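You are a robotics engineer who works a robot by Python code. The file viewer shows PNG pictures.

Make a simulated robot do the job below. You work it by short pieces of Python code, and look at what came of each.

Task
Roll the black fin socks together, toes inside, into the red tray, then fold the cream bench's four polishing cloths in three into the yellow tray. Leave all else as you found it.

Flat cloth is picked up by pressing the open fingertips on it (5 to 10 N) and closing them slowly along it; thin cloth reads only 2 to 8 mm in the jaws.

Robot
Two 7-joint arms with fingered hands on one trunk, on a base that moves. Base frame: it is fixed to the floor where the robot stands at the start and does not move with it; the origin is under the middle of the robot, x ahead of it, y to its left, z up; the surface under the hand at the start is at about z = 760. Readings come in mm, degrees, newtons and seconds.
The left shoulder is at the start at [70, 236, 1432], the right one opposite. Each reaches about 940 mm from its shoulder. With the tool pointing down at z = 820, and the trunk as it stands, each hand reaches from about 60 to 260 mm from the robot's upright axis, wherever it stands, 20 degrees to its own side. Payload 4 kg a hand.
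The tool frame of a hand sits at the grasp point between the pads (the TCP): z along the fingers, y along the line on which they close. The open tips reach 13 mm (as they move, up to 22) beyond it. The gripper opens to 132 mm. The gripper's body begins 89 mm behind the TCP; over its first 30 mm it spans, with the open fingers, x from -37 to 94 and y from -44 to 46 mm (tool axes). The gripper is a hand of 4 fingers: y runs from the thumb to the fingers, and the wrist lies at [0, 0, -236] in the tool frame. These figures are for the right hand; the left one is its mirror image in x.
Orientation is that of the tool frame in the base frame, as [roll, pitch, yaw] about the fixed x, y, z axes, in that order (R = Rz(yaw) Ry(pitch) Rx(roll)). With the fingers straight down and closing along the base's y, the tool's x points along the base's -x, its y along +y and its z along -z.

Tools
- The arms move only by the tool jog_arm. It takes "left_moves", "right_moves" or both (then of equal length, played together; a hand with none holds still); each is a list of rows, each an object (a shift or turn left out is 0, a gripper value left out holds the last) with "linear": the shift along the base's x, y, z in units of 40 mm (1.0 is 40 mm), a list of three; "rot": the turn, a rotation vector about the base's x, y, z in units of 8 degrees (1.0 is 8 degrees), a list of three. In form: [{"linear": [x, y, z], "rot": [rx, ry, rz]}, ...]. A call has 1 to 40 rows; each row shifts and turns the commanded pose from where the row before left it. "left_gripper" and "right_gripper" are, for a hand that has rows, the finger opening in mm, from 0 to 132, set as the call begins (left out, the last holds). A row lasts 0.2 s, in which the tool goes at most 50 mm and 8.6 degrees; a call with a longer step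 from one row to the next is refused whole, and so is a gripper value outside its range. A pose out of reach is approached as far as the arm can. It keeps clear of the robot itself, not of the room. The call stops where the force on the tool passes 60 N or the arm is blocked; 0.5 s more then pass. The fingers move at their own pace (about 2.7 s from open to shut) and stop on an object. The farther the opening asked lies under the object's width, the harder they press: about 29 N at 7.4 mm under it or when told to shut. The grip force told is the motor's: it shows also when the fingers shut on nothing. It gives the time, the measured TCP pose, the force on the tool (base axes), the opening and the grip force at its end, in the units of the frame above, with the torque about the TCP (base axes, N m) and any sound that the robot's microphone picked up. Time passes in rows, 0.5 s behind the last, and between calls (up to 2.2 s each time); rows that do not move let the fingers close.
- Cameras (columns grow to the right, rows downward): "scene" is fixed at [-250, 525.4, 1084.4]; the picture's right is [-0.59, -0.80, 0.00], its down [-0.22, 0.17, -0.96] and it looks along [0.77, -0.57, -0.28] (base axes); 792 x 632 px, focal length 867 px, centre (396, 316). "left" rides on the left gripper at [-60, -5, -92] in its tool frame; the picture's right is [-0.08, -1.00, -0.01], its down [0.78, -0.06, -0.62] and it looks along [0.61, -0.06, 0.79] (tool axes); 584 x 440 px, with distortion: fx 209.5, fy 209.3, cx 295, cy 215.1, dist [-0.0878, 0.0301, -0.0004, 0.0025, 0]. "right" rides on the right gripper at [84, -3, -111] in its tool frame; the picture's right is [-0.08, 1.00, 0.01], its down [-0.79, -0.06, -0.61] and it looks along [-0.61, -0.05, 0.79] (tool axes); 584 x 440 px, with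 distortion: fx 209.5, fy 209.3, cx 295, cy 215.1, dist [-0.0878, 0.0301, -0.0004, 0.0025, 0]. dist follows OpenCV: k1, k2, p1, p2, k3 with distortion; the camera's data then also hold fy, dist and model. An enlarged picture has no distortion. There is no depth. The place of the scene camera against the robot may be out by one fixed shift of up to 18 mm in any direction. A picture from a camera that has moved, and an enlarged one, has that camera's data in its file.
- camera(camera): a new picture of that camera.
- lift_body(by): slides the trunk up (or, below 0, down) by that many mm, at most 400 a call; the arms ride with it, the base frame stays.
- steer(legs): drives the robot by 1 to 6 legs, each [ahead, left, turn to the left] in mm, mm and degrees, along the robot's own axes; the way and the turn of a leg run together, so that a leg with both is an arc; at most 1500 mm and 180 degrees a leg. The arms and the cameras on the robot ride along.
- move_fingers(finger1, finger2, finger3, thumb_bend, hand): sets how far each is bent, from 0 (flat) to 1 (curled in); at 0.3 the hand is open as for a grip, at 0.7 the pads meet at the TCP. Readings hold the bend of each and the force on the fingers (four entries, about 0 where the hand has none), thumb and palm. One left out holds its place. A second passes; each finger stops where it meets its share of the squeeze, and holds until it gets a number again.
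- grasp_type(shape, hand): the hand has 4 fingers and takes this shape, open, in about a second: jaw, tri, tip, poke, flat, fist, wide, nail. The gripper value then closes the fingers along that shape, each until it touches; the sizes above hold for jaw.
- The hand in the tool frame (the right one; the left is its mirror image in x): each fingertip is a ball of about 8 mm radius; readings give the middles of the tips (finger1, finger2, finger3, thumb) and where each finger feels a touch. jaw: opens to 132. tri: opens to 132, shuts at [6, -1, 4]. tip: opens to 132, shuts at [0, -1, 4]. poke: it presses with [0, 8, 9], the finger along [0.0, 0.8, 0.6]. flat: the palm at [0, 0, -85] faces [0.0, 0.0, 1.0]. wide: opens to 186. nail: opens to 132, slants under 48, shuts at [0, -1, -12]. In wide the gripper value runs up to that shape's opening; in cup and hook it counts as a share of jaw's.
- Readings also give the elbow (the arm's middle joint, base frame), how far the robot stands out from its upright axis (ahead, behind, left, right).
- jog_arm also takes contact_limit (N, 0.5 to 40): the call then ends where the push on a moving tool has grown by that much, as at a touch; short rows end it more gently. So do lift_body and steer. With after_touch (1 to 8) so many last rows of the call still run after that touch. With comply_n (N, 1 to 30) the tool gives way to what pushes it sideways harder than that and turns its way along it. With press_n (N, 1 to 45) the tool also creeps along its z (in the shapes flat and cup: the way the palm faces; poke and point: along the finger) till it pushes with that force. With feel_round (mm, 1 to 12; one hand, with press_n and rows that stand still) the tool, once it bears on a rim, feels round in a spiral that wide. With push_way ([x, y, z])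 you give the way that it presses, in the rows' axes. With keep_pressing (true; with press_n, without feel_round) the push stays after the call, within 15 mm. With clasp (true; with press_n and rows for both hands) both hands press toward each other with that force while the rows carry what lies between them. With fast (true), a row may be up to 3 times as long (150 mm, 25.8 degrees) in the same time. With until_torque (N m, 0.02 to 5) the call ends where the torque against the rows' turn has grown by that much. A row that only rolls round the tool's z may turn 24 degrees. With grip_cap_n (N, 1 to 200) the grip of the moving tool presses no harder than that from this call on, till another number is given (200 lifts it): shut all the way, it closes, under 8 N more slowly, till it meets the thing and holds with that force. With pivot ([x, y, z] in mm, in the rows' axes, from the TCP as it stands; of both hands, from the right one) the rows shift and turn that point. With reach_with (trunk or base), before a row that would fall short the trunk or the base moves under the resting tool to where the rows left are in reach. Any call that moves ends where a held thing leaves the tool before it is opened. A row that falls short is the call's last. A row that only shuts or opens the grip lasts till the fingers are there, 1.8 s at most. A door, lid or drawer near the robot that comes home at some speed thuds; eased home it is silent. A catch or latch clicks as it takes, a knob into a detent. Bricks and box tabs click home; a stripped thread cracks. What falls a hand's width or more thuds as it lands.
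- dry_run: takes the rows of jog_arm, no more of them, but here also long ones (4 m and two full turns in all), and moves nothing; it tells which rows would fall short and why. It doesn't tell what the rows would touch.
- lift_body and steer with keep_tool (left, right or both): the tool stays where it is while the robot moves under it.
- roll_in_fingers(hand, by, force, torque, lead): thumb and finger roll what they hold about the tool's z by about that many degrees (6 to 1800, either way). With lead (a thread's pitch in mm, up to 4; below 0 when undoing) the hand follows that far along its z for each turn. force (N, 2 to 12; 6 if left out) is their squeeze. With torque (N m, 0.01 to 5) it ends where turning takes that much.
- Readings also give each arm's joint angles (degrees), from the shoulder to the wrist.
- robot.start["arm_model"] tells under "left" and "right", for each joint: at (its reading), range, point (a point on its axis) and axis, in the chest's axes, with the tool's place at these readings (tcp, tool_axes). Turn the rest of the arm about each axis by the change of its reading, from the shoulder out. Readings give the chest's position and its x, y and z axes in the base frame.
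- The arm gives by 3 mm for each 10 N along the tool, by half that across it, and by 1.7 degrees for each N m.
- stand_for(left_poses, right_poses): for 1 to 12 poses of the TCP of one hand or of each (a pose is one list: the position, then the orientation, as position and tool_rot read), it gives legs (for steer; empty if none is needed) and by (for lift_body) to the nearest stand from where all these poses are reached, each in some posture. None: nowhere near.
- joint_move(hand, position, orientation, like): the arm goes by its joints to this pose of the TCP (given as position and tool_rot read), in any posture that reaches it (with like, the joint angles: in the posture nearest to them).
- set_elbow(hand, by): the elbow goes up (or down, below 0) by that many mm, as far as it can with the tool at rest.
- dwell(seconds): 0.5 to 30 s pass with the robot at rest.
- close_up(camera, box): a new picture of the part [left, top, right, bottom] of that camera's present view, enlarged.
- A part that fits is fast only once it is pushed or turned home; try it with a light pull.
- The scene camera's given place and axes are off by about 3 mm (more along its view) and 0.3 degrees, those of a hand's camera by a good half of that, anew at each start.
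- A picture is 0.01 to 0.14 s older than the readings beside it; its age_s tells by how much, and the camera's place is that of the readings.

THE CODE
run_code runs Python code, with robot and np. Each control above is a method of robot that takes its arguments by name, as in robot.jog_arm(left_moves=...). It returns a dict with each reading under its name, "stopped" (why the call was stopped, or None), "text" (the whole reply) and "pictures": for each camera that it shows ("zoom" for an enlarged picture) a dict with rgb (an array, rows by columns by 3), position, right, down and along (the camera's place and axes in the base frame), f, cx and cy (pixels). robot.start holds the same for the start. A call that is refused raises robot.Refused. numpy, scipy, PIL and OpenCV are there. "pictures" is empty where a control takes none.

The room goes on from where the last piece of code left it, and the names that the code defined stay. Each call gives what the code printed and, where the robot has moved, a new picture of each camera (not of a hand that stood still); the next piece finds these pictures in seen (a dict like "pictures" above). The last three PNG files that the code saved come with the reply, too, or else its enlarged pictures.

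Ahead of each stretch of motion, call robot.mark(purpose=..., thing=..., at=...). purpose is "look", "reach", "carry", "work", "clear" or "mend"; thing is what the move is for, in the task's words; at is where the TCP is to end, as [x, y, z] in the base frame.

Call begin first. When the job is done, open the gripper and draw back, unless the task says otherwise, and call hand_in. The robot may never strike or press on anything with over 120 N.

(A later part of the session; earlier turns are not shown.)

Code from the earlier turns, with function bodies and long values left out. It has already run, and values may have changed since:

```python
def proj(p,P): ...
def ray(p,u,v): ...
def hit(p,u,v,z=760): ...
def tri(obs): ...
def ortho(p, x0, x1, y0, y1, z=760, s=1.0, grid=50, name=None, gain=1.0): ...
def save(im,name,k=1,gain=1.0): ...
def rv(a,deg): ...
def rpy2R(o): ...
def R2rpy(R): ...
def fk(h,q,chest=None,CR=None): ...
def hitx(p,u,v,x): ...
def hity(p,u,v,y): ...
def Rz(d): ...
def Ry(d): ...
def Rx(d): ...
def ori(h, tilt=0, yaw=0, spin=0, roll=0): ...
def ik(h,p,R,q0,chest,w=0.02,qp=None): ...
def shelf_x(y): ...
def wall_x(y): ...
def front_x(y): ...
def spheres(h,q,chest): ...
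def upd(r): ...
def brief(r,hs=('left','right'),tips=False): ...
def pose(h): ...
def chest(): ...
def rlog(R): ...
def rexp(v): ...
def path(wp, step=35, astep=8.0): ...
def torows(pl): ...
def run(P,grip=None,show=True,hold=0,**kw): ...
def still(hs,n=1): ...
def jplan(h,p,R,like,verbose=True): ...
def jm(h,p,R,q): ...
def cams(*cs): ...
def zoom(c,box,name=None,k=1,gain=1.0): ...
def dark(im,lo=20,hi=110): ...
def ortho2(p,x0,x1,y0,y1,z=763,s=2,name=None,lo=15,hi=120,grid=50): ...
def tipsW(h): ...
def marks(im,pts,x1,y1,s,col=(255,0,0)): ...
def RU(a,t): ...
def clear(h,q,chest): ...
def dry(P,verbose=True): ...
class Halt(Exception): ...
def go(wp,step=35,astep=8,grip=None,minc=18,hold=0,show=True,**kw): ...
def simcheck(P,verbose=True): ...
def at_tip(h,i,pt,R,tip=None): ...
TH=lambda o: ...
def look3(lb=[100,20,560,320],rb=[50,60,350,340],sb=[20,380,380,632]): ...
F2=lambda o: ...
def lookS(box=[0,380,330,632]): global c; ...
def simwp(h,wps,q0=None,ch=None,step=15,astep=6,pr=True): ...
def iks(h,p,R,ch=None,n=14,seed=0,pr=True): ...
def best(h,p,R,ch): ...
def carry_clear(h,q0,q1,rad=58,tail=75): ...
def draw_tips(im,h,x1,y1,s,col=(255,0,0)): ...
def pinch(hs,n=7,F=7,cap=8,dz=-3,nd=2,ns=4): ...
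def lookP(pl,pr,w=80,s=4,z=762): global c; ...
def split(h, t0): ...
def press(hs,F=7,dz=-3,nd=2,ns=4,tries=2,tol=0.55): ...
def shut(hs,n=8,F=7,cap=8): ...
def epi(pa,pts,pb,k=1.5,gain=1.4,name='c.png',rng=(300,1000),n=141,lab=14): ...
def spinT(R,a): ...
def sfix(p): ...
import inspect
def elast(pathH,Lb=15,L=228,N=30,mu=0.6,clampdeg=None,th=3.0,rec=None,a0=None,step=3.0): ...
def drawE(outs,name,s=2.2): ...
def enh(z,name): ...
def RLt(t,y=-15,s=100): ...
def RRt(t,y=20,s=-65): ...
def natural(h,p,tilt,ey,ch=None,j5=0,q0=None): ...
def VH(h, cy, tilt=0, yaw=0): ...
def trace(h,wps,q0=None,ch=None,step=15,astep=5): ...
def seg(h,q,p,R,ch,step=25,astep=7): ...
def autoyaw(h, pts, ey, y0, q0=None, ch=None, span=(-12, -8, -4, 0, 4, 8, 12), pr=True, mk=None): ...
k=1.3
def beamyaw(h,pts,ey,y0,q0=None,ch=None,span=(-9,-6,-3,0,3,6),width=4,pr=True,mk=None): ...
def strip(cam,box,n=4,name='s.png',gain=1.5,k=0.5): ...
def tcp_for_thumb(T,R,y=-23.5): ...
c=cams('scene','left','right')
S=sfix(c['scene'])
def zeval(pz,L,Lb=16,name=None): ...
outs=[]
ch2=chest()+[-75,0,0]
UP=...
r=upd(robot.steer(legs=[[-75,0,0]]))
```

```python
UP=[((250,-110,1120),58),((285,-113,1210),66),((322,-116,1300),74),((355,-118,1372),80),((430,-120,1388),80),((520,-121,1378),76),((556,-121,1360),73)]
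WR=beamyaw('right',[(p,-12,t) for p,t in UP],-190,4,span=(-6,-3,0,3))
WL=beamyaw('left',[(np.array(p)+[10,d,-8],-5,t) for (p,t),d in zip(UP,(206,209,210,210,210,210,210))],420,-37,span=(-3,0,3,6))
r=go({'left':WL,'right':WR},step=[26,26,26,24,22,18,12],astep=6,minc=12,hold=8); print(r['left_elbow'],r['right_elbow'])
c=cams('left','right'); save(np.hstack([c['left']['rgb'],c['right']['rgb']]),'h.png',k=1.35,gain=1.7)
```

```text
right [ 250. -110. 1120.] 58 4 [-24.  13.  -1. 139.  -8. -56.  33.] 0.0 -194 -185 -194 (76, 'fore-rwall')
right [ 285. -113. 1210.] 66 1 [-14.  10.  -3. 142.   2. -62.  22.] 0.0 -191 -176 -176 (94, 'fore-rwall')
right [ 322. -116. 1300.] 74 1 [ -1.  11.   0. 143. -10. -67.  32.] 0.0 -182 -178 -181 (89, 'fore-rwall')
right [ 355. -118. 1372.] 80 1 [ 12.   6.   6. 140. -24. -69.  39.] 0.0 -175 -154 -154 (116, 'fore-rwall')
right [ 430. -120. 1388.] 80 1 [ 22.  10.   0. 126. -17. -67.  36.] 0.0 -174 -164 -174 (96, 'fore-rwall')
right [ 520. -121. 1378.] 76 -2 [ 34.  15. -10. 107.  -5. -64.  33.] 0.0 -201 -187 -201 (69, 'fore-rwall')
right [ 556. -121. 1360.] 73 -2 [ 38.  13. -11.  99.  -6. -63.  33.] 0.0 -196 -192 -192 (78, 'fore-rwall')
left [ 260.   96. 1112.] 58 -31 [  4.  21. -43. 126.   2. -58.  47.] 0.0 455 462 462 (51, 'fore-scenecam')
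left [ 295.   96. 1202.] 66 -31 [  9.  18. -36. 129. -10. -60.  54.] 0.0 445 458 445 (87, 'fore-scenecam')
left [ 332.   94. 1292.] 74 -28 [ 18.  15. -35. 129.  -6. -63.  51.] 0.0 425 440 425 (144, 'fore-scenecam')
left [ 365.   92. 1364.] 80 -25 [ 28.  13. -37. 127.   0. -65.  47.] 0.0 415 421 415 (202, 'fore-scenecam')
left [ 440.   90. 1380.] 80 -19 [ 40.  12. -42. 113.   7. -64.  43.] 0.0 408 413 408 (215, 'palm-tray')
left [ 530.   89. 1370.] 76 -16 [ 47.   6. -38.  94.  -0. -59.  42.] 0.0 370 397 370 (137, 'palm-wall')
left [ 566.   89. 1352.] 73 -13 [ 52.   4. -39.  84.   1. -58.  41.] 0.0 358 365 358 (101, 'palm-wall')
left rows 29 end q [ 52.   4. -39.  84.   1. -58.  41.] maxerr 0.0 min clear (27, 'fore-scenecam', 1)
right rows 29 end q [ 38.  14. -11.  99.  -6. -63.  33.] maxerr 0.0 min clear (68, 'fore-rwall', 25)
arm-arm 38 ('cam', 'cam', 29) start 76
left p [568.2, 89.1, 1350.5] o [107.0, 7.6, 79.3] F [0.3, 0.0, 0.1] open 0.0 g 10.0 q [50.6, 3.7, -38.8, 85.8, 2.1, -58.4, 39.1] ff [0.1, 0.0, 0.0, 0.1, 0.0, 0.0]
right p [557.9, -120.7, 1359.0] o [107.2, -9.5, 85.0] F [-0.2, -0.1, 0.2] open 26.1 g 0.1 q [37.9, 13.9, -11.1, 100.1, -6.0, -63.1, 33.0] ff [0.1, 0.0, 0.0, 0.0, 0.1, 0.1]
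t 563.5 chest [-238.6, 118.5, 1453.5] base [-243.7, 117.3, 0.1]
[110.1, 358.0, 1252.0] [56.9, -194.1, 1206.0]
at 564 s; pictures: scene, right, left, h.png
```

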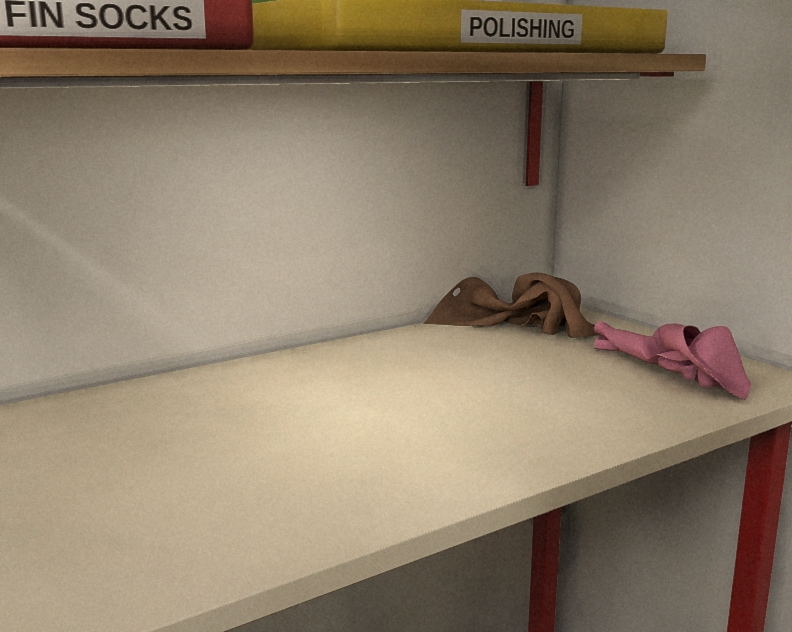

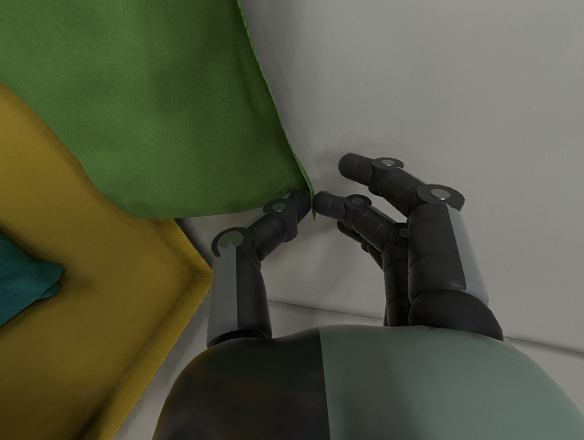

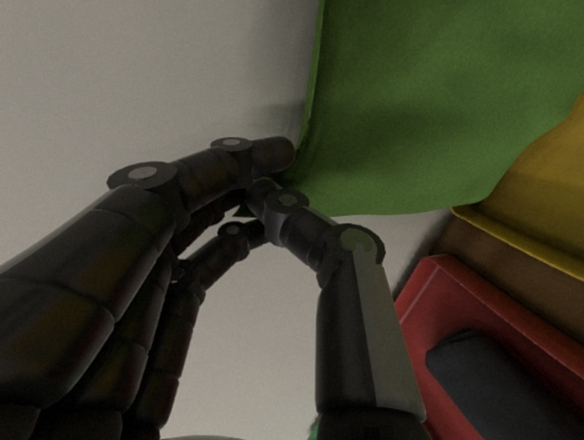

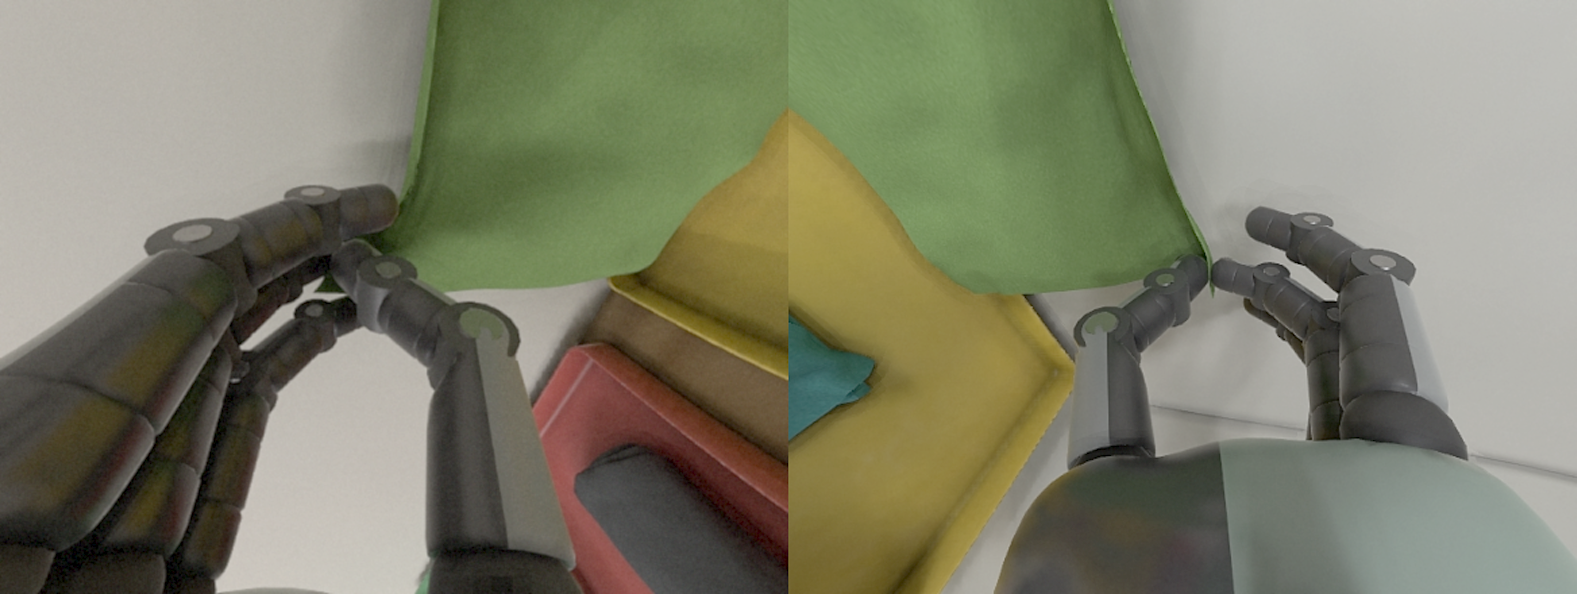

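```python
c=cams('left','right')
save(np.hstack([ortho(c['left'],440,640,-60,160,z=1122,s=2.6,gain=1.8,grid=20),ortho(c['right'],440,640,-220,0,z=1122,s=2.6,gain=1.8,grid=20)]),'o.png')
print('teal corner',hit(c['right'],64,270,1115),'rim right',hit(c['right'],175,219,1135),hit(c['right'],213,272,1135),'rim left',hit(c['left'],452,208,1135),hit(c['left'],583,279,1135))
```

```text
teal corner [ 484.8 -135.7 1115. ] rim right [ 598.1 -173.  1135. ] [ 589.3 -289.4 1135. ] rim left [ 598.   109.3 1135. ] [ 498.4  118.6 1135. ]
at 564 s; pictures: o.png
```

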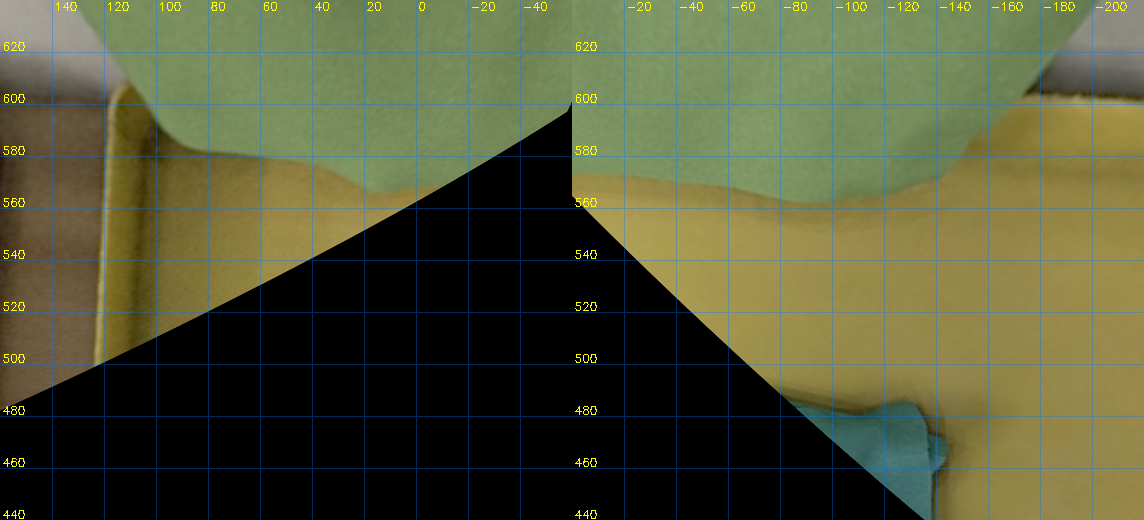

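```python
def zleg(pts,x0R,x0L,yR,yL,zR,zL,sgn=-1,yawR=-2,yawL=-13,cyR=-12,cyL=-5):
    WR=beamyaw('right',[((x0R+sgn*x,yR,zR+h),cyR,t) for x,h,t in pts],-190,yawR,span=(-3,0,3),pr=False); zleg.yR=beamyaw.y; print('R',beamyaw.q.round())
    WL=beamyaw('left',[((x0L+sgn*x,yL,zL+h),cyL,t) for x,h,t in pts],370,yawL,span=(-3,0,3),pr=False); zleg.yL=beamyaw.y; print('L',beamyaw.q.round())
    return {'left':WL,'right':WR}
def trayview(z=1110,x0=440,x1=620,name='o.png',s=2.8):
    global c
    c=cams('left','right')
    save(np.hstack([ortho(c['left'],x0,x1,-60,140,z=z,s=s,gain=1.9,grid=20),ortho(c['right'],x0,x1,-180,20,z=z,s=s,gain=1.9,grid=20)]),name)
    save(np.hstack([c['left']['rgb'][:300,140:],c['right']['rgb'][:300,:444]]),'h.png',k=1.7,gain=1.9)
robot.mark(purpose='work',thing='green polishing cloth',at=[477,-121,1253])
W=zleg([(6,240,72),(12,226,71),(50,192,66),(88,148,60)],565,575,-121,89,1105,1095)
r=go(W,step=13,astep=6,minc=12,hold=2); print(r['left_elbow'],r['right_elbow']); trayview(1104)
```

```text
R [ 25.  16. -11. 111.  -7. -75.  35.]
L [ 39.   6. -41.  97.   1. -70.  40.]
left rows 13 end q [ 39.   6. -41.  97.   1. -70.  40.] maxerr 0.0 min clear (97, 'palm-wall', 2)
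right rows 13 end q [ 25.  16. -11. 111.  -7. -75.  35.] maxerr 0.0 min clear (64, 'fore-rwall', 13)
arm-arm 32 ('cam', 'cam', 13) start 38
left p [487.4, 89.5, 1243.1] o [120.3, 7.1, 80.9] F [0.3, 0.1, 0.7] open 0.0 g 9.4 q [38.7, 5.4, -40.0, 97.0, 1.0, -70.4, 39.3] ff [0.0, 0.0, 0.0, 0.1, 0.0, 0.2]
right p [477.1, -120.8, 1252.6] o [120.4, -6.1, 81.4] F [-0.1, 0.1, 0.9] open 26.1 g 0.2 q [25.1, 15.3, -11.2, 111.1, -6.8, -75.1, 34.1] ff [0.0, 0.0, 0.0, 0.0, 0.0, 0.0]
t 567.6 chest [-239.4, 118.4, 1453.5] base [-243.7, 117.3, 0.1]
[62.0, 366.9, 1198.0] [-4.1, -202.0, 1161.9]
at 568 s; pictures: scene, right, left, o.png, h.png
```

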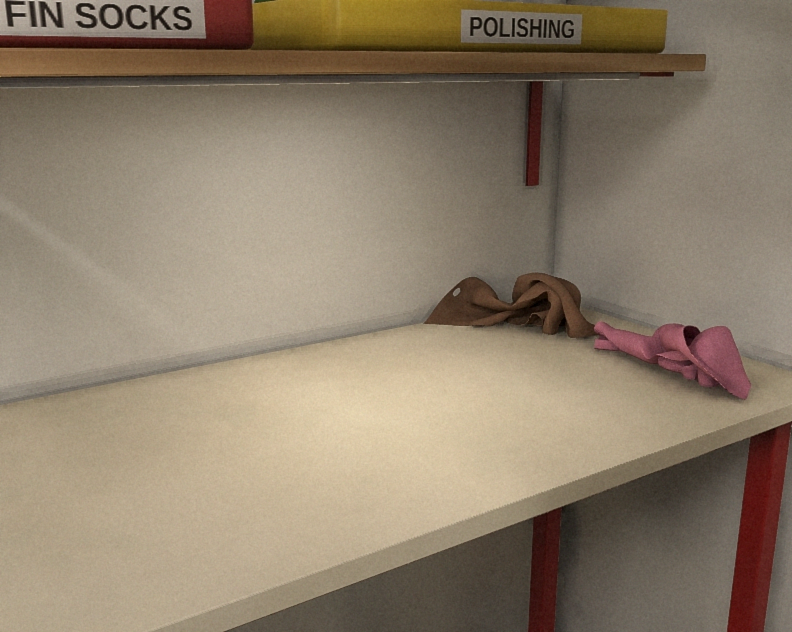

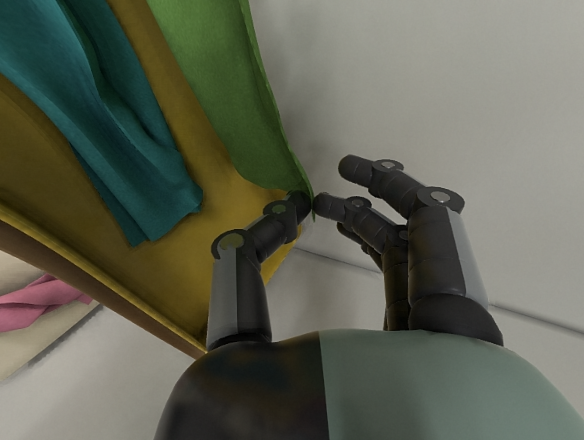

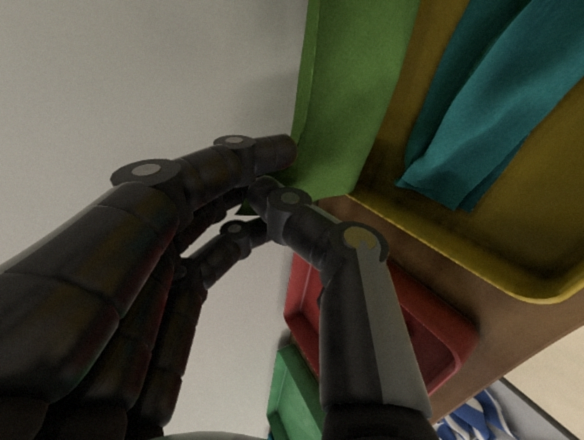

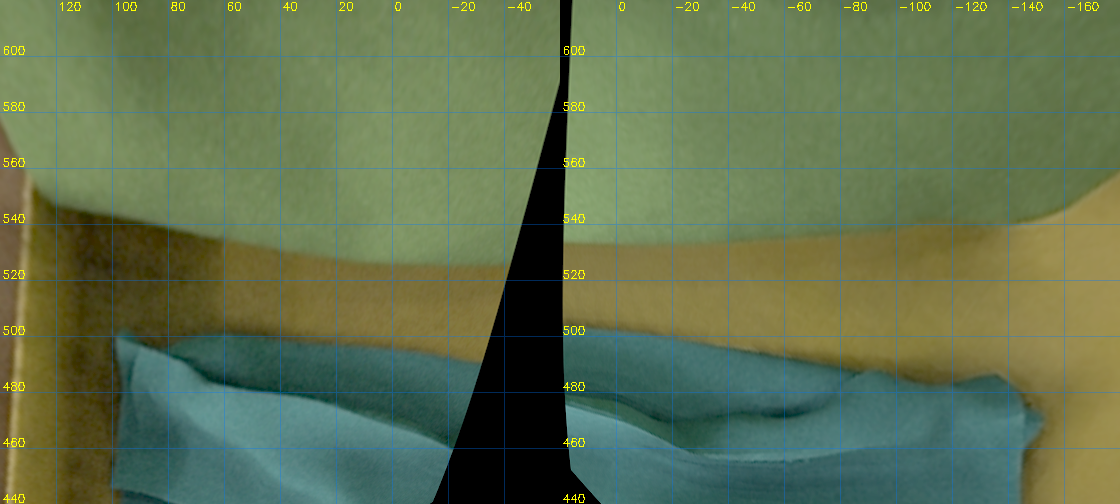

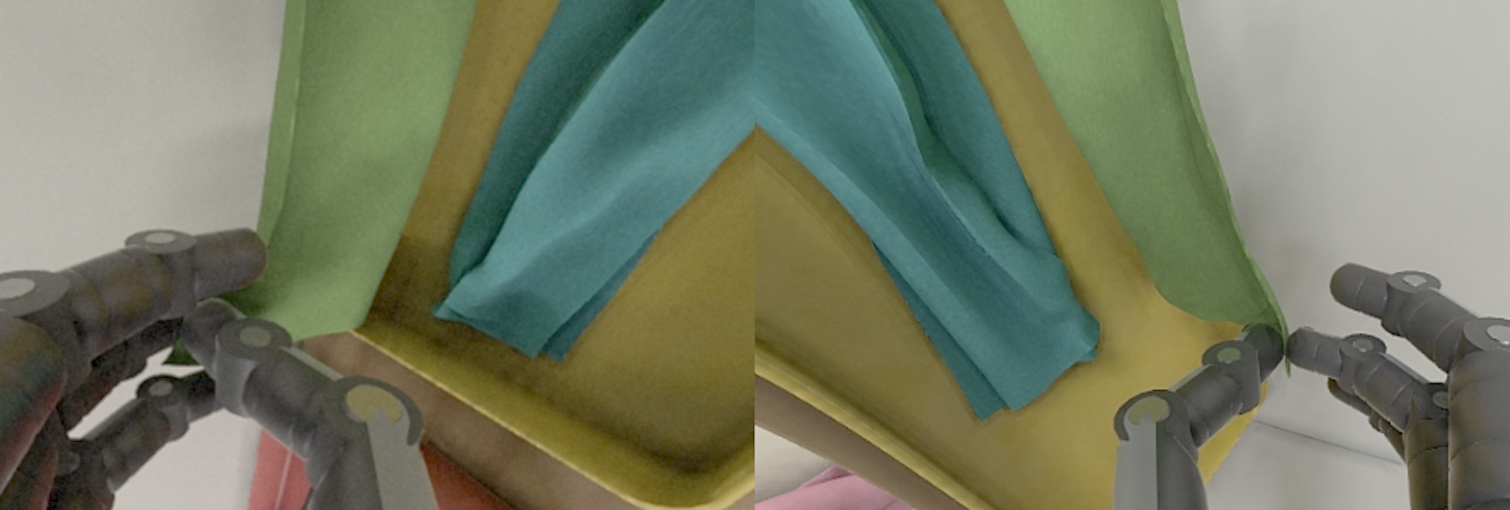

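```python
zr=zoom('right',[190,100,350,230],'r.png',k=1.3,gain=2.0); zl=zoom('left',[240,110,420,250],'l.png',k=1.3,gain=2.0)
print(c['left']['position'],c['right']['position'])
for yy in (-130,-138,-146): print(yy,[hity(c['right'],u,v,yy)[[0,2]].round() for u,v in ((283,191),(262,187),(245,179),(235,167))])
for yy in (100,108,116): print(yy,[hity(c['left'],u,v,yy)[[0,2]].round() for u,v in ((313,200),(330,198),(350,194),(358,180))])
```

```text
[ 396.4   46.6 1288.7] [ 388.2  -31.4 1313.6]
-130 [array([ 497., 1211.]), array([ 498., 1187.]), array([ 507., 1157.]), array([ 526., 1125.])]
-138 [array([ 506., 1203.]), array([ 507., 1176.]), array([ 516., 1145.]), array([ 537., 1109.])]
-146 [array([ 514., 1194.]), array([ 516., 1166.]), array([ 526., 1132.]), array([ 548., 1094.])]
100 [array([ 498., 1203.]), array([ 497., 1188.]), array([ 498., 1166.]), array([ 525., 1128.])]
108 [array([ 513., 1190.]), array([ 512., 1173.]), array([ 514., 1148.]), array([ 544., 1104.])]
116 [array([ 528., 1177.]), array([ 527., 1158.]), array([ 529., 1130.]), array([ 563., 1080.])]
at 568 s; pictures: r.png, l.png
```

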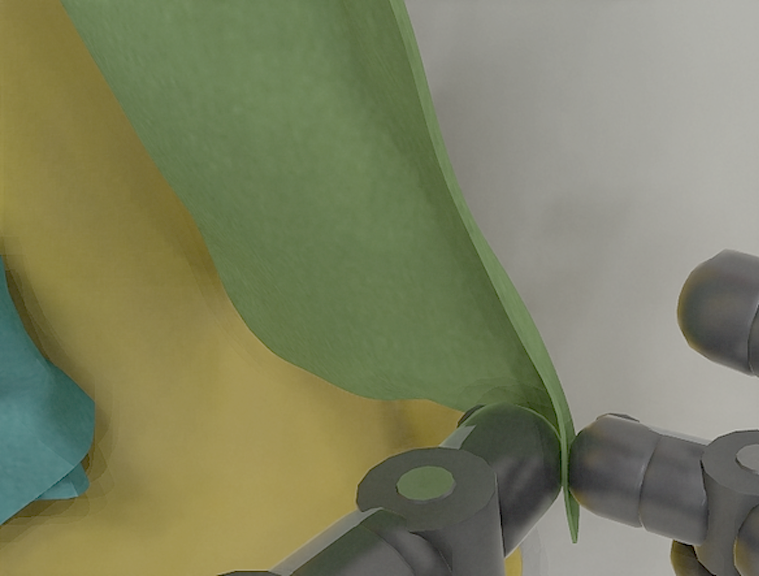

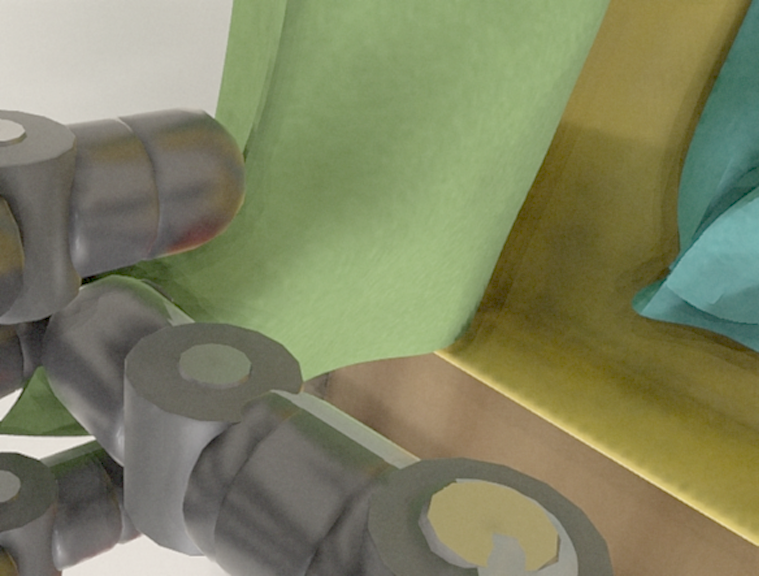

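```python
W=zleg([(55,143,60),(20,122,58)],565,575,-121,89,1105,1095,yawR=zleg.yR,yawL=zleg.yL)
r=go(W,step=13,astep=6,minc=12,hold=2); trayview(1106)
```

```text
R [ 33.  14. -14.  94.  -6. -68.  34.]
L [ 46.   1. -40.  78.  -0. -63.  39.]
left rows 7 end q [ 46.   1. -40.  78.  -0. -63.  39.] maxerr 0.0 min clear (87, 'palm-tray', 7)
right rows 7 end q [ 33.  14. -14.  94.  -6. -68.  34.] maxerr 0.0 min clear (67, 'fore-rwall', 1)
arm-arm 28 ('cam', 'cam', 4) start 32
left p [554.4, 87.9, 1217.2] o [121.9, 4.0, 82.9] F [0.2, 0.2, 0.1] open 0.0 g 10.5 q [46.3, 2.1, -41.1, 79.0, -0.3, -63.4, 40.4] ff [0.0, 0.0, 0.0, 0.0, 0.0, 0.0]
right p [544.9, -120.5, 1227.8] o [122.1, -5.8, 81.2] F [-0.5, 0.3, 0.5] open 26.1 g 0.1 q [33.1, 14.0, -14.0, 94.8, -5.7, -68.1, 33.4] ff [0.1, 0.1, 0.0, 0.0, 0.0, 0.1]
t 569.8 chest [-239.0, 118.2, 1453.3] base [-243.7, 117.3, 0.1]
at 570 s; pictures: scene, right, left, o.png, h.png
```

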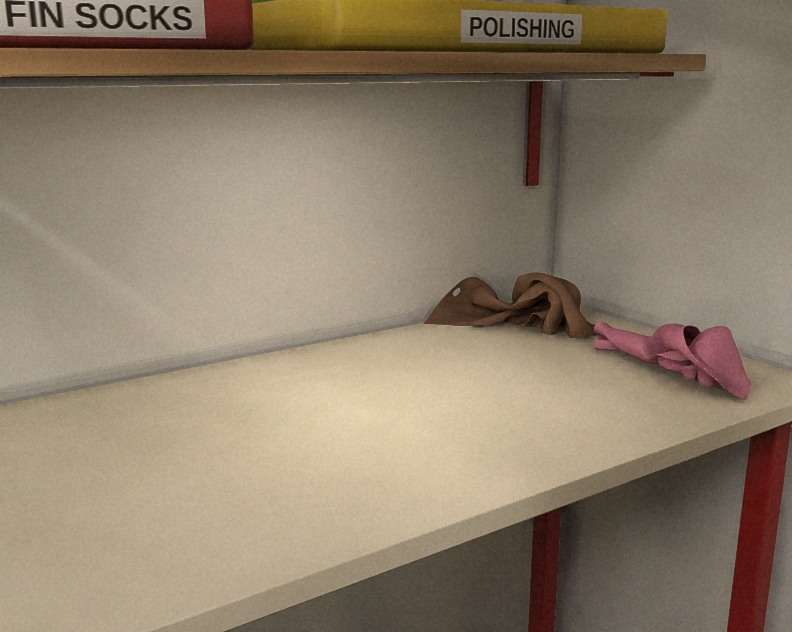

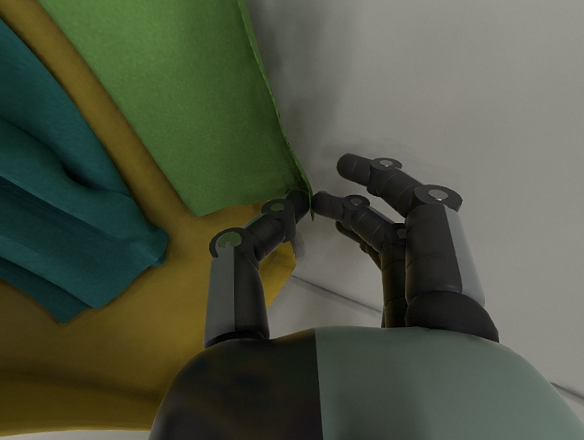

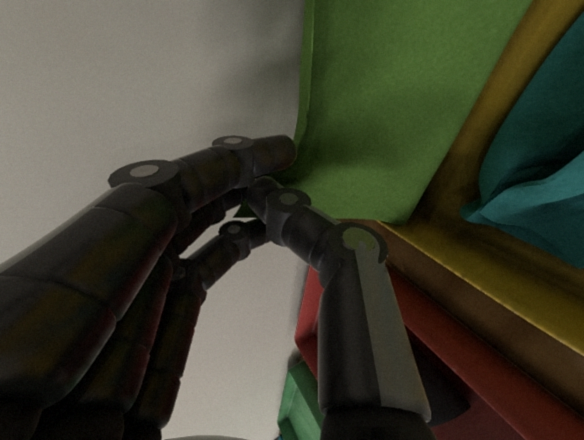

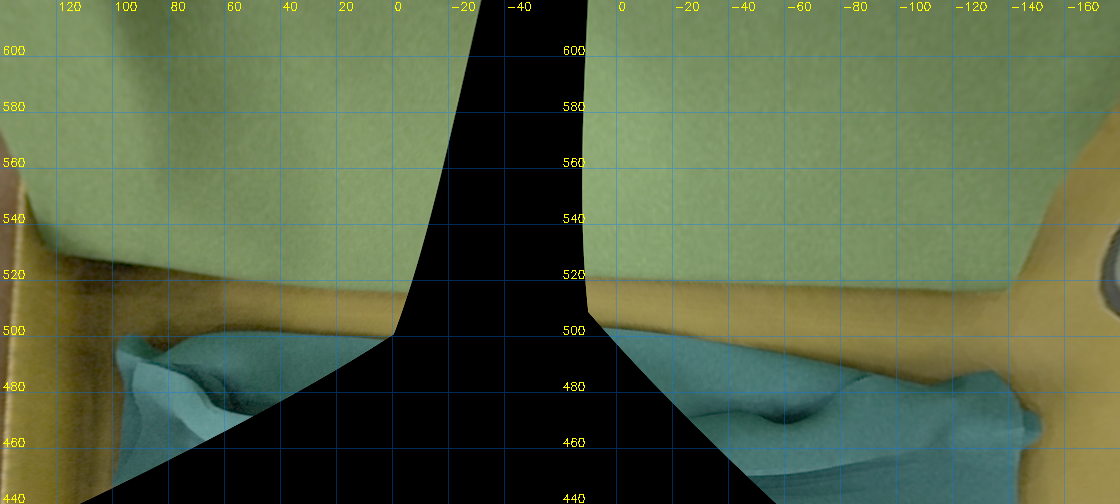

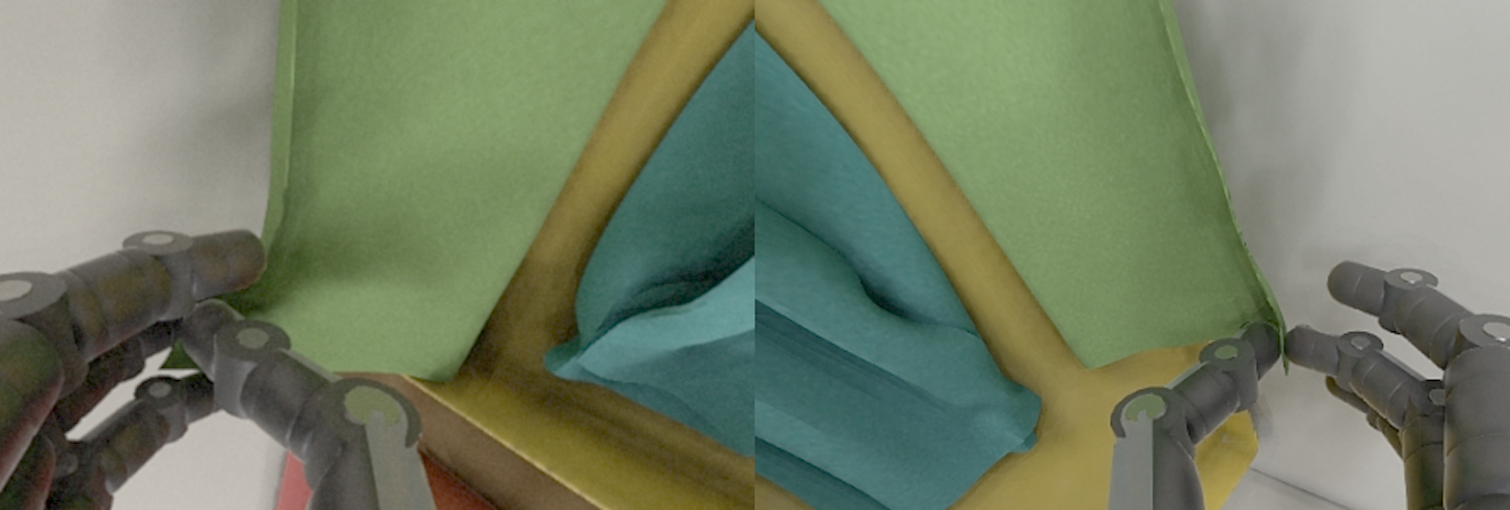

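```python
src=inspect.getsource(elast).replace("kk=0.25*B/ds","kk=kcl*B/ds").replace("a0=None,step=3.0","a0=None,step=3.0,kcl=3.0").replace("def elast(","def elast2(")
exec(src)
for yy in (-130,-138): print(yy,[hity(c['right'],u,v,yy)[[0,2]].round() for u,v in ((262,203),(230,207),(205,214),(197,215))])
for yy in (104,110): print(yy,[hity(c['left'],u,v,yy)[[0,2]].round() for u,v in ((340,218),(375,220),(400,224),(409,219))])
pz=[(3,256),(2,244),(8,230),(46,196),(84,151),(51,146),(16,126)]
outs=[]
for Lb,L,mu in ((16,236,0.6),(22,236,0.6),(16,236,0.15),(22,236,0.2),(16,222,0.6)):
    a0=np.full(30,-np.pi/2)
    o=elast2([(3,270)]+pz,Lb,L=L,mu=mu,clampdeg=-150)
    print(Lb,L,mu,'hang bottom',(565-o[0][-1,0]).round(),'| stroke1 edge',(565-o[4][-1,0]).round(),'x at h=50',(565-np.interp(50,o[4][::-1,1],o[4][::-1,0])).round(),'| now edge',(565-o[-1][-1,0]).round(),'apex',(565-o[-1][10:,0].max()).round()); outs.append(((Lb,L,mu),o))
drawE(outs[:4],'e.png',s=1.8)
```

```text
-130 [array([ 544., 1177.]), array([ 532., 1150.]), array([ 517., 1131.]), array([ 514., 1123.])]
-138 [array([ 551., 1168.]), array([ 538., 1138.]), array([ 522., 1118.]), array([ 518., 1109.])]
104 [array([ 541., 1173.]), array([ 528., 1154.]), array([ 518., 1143.]), array([ 518., 1131.])]
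110 [array([ 548., 1165.]), array([ 534., 1144.]), array([ 522., 1132.]), array([ 523., 1119.])]
16 236 0.6 hang bottom 566.0 | stroke1 edge 574.0 x at h=50 481.0 | now edge 575.0 apex 490.0
22 236 0.6 hang bottom 569.0 | stroke1 edge 574.0 x at h=50 480.0 | now edge 575.0 apex 488.0
16 236 0.15 hang bottom 566.0 | stroke1 edge 576.0 x at h=50 482.0 | now edge 579.0 apex 493.0
22 236 0.2 hang bottom 569.0 | stroke1 edge 577.0 x at h=50 482.0 | now edge 580.0 apex 491.0
16 222 0.6 hang bottom 566.0 | stroke1 edge 558.0 x at h=50 480.0 | now edge 559.0 apex 490.0
at 570 s; pictures: e.png
```

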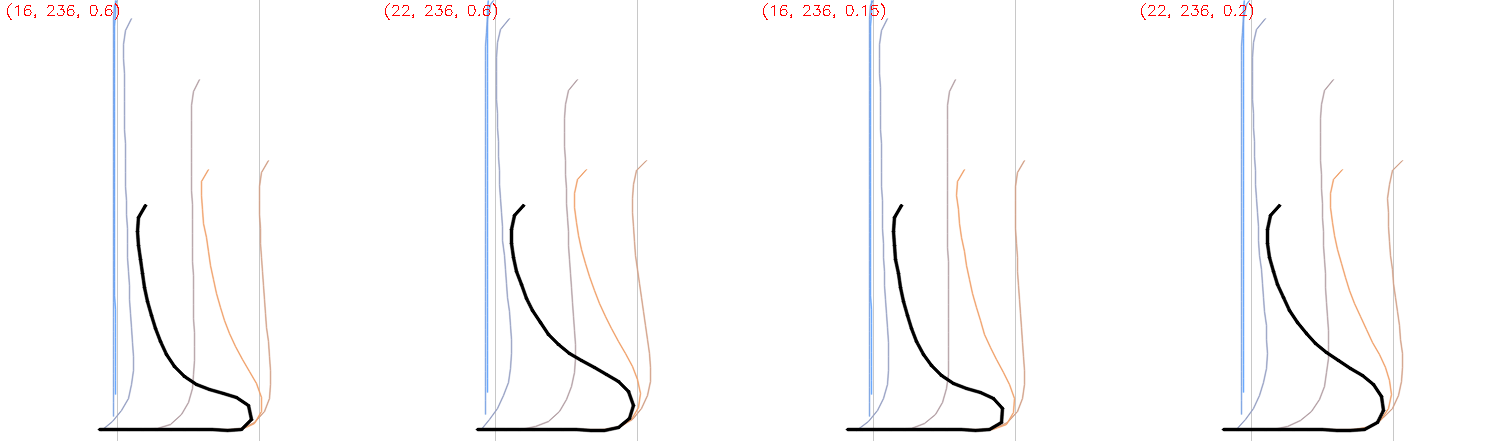

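```python
zr2=zoom('right',[100,170,260,300],'r.png',k=1.3,gain=2.0); zl2=zoom('left',[360,140,540,280],'l.png',k=1.3,gain=2.1)
```

```text
at 570 s; pictures: r.png, l.png
```

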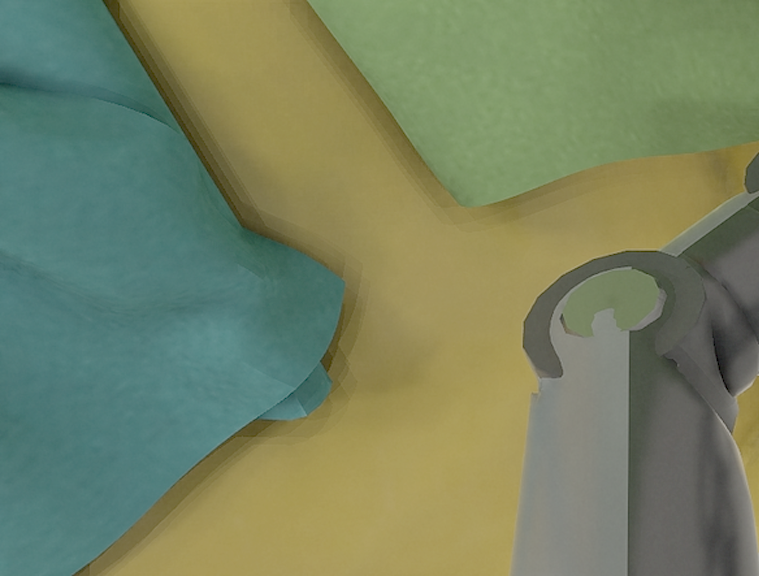

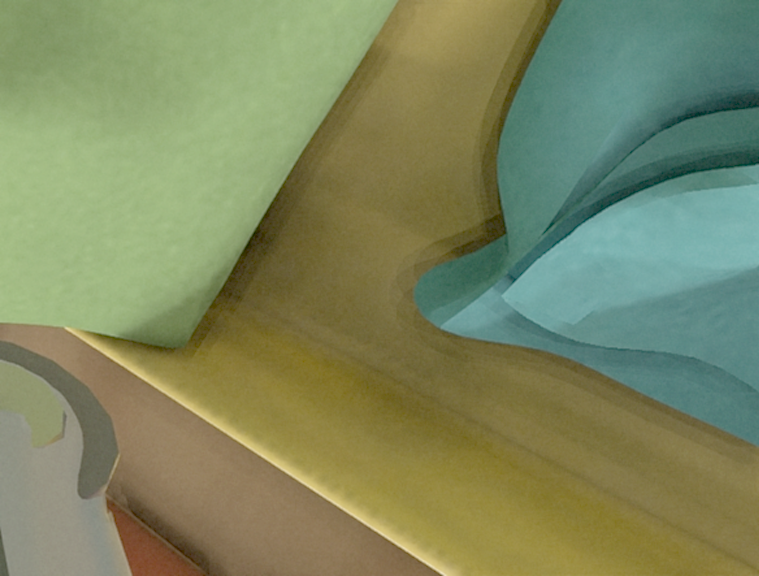

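```python
print(tri([(zr,94/k,402/k),(zr2,344/k,282/k)]),tri([(zr,78/k,498/k),(zr2,306/k,416/k)]),tri([(zl,634/k,307/k),(zl2,415/k,300/k)]))
print(zr2['position'],zl2['position'])
for z in (1110,1120,1130): print(z,hit(zr2,468/k,207/k,z).round(),hit(zl2,183/k,347/k,z).round(),hit(zl2,66/k,327/k,1135).round(),hit(zl2,440/k,574/k,1135).round())
```

```text
(array([ 488.8, -138.2, 1100. ]), [0.040617365289461714, 0.04061736528947628]) (array([ 464.7, -147.7, 1113.6]), [0.211308347076734, 0.2113083470768331]) (array([ 499.9,   96.9, 1105.1]), [0.40602707179588693, 0.4060270717958487])
[ 457.6  -31.4 1291.8] [ 465.7   40.  1261.6]
1110 [ 516. -139. 1110.] [ 529.  121. 1110.] [ 539.  115. 1135.] [ 476.  120. 1135.]
1120 [ 513. -133. 1120.] [ 524.  115. 1120.] [ 539.  115. 1135.] [ 476.  120. 1135.]
1130 [ 510. -127. 1130.] [ 520.  110. 1130.] [ 539.  115. 1135.] [ 476.  120. 1135.]
at 570 s; pictures: none, as the robot has not moved
```

```python
robot.mark(purpose='mend',thing='green polishing cloth',at=[560,-135,1362])
W=zleg([(10,160,62),(6,195,64)],565,575,-128,82,1105,1095,yawR=zleg.yR,yawL=zleg.yL)
r=go(W,step=15,astep=6,minc=12,hold=1); trayview(1106,x0=460,x1=640)
```

```text
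R [ 38.  14. -13.  96.  -6. -68.  33.]
L [ 51.   1. -41.  80.   1. -63.  40.]
left rows 6 end q [ 51.   1. -41.  80.   1. -63.  40.] maxerr 0.0 min clear (92, 'palm-wall', 6)
right rows 6 end q [ 38.  14. -13.  96.  -6. -68.  33.] maxerr 0.0 min clear (73, 'fore-rwall', 3)
arm-arm 27 ('cam', 'cam', 1) start 26
left p [568.9, 82.6, 1290.2] o [116.5, 4.7, 82.0] F [0.0, 0.0, 0.1] open 0.0 g 9.7 q [50.7, 1.2, -39.6, 80.0, 0.0, -63.6, 39.3] ff [0.0, 0.0, 0.1, 0.1, 0.0, 0.0]
right p [559.2, -129.2, 1299.7] o [116.4, -6.4, 81.8] F [0.0, 0.2, 0.9] open 26.1 g 0.0 q [38.0, 14.5, -12.7, 95.9, -7.7, -68.5, 34.3] ff [0.0, 0.0, 0.0, 0.0, 0.1, 0.0]
t 571.5 chest [-238.6, 118.3, 1453.0] base [-243.7, 117.3, 0.1]
at 572 s; pictures: scene, right, left, o.png, h.png
```

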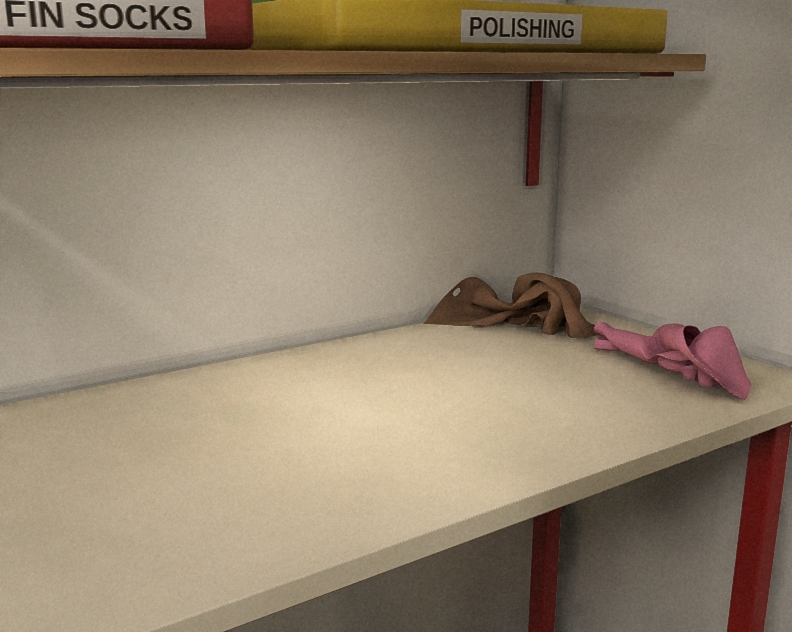

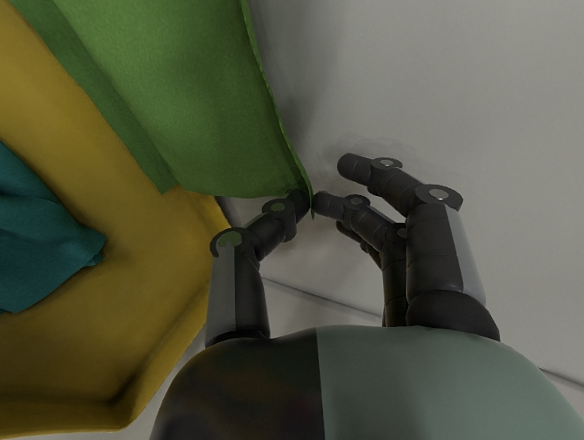

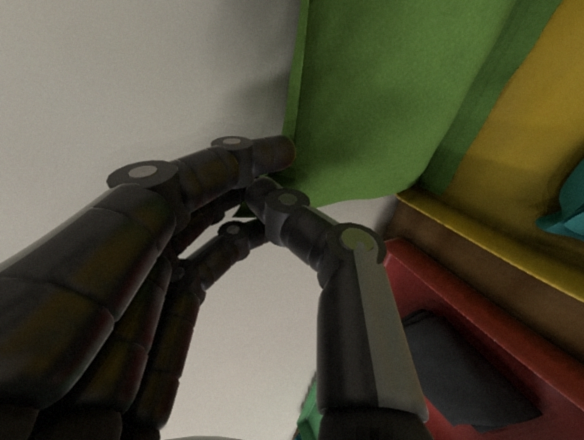

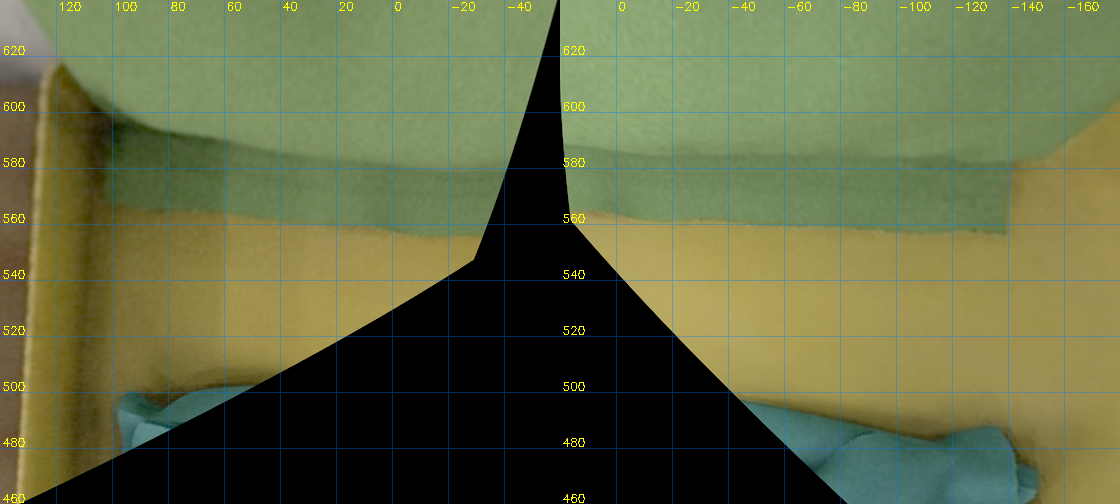

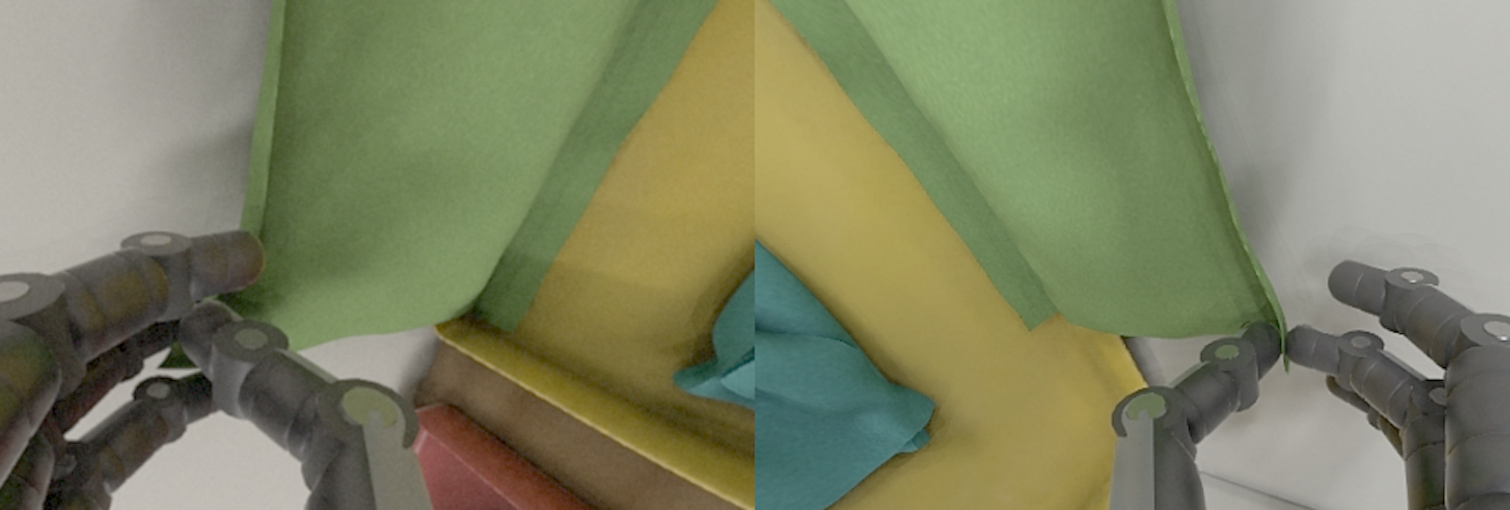

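```python
AR,AL=489,500
W=zleg([(62,240,68),(38,258,71),(3,256,72),(0,248,72)],AR,AL,-131,79,1103,1094,sgn=1,yawR=zleg.yR,yawL=zleg.yL)
r=go(W,step=[16,14,11,6],astep=6,minc=12,hold=6); trayview(1116,x0=440,x1=620)
```

```text
R [ 29.  13.  -5. 114. -13. -70.  35.]
L [ 44.   6. -40. 100.   2. -65.  41.]
left rows 12 end q [ 44.   6. -40. 100.   2. -65.  41.] maxerr 0.0 min clear (95, 'palm-wall', 1)
right rows 12 end q [ 29.  13.  -5. 114. -13. -70.  35.] maxerr 0.0 min clear (67, 'fore-rwall', 3)
arm-arm 28 ('cam', 'cam', 3) start 30
left p [499.8, 78.8, 1341.6] o [108.4, 10.4, 77.9] F [0.0, 0.0, 0.3] open 0.0 g 9.8 q [44.6, 6.6, -41.0, 99.9, 3.0, -65.8, 41.9] ff [0.0, 0.0, 0.0, 0.0, 0.1, 0.0]
right p [489.4, -130.3, 1350.7] o [108.2, -9.7, 84.8] F [-0.5, 0.1, 0.8] open 26.2 g 0.1 q [28.9, 12.8, -4.7, 114.3, -12.0, -69.8, 34.2] ff [0.0, 0.1, 0.0, 0.0, 0.0, 0.1]
t 575.5 chest [-239.3, 118.4, 1452.7] base [-243.7, 117.3, 0.1]
at 576 s; pictures: scene, right, left, o.png, h.png
```

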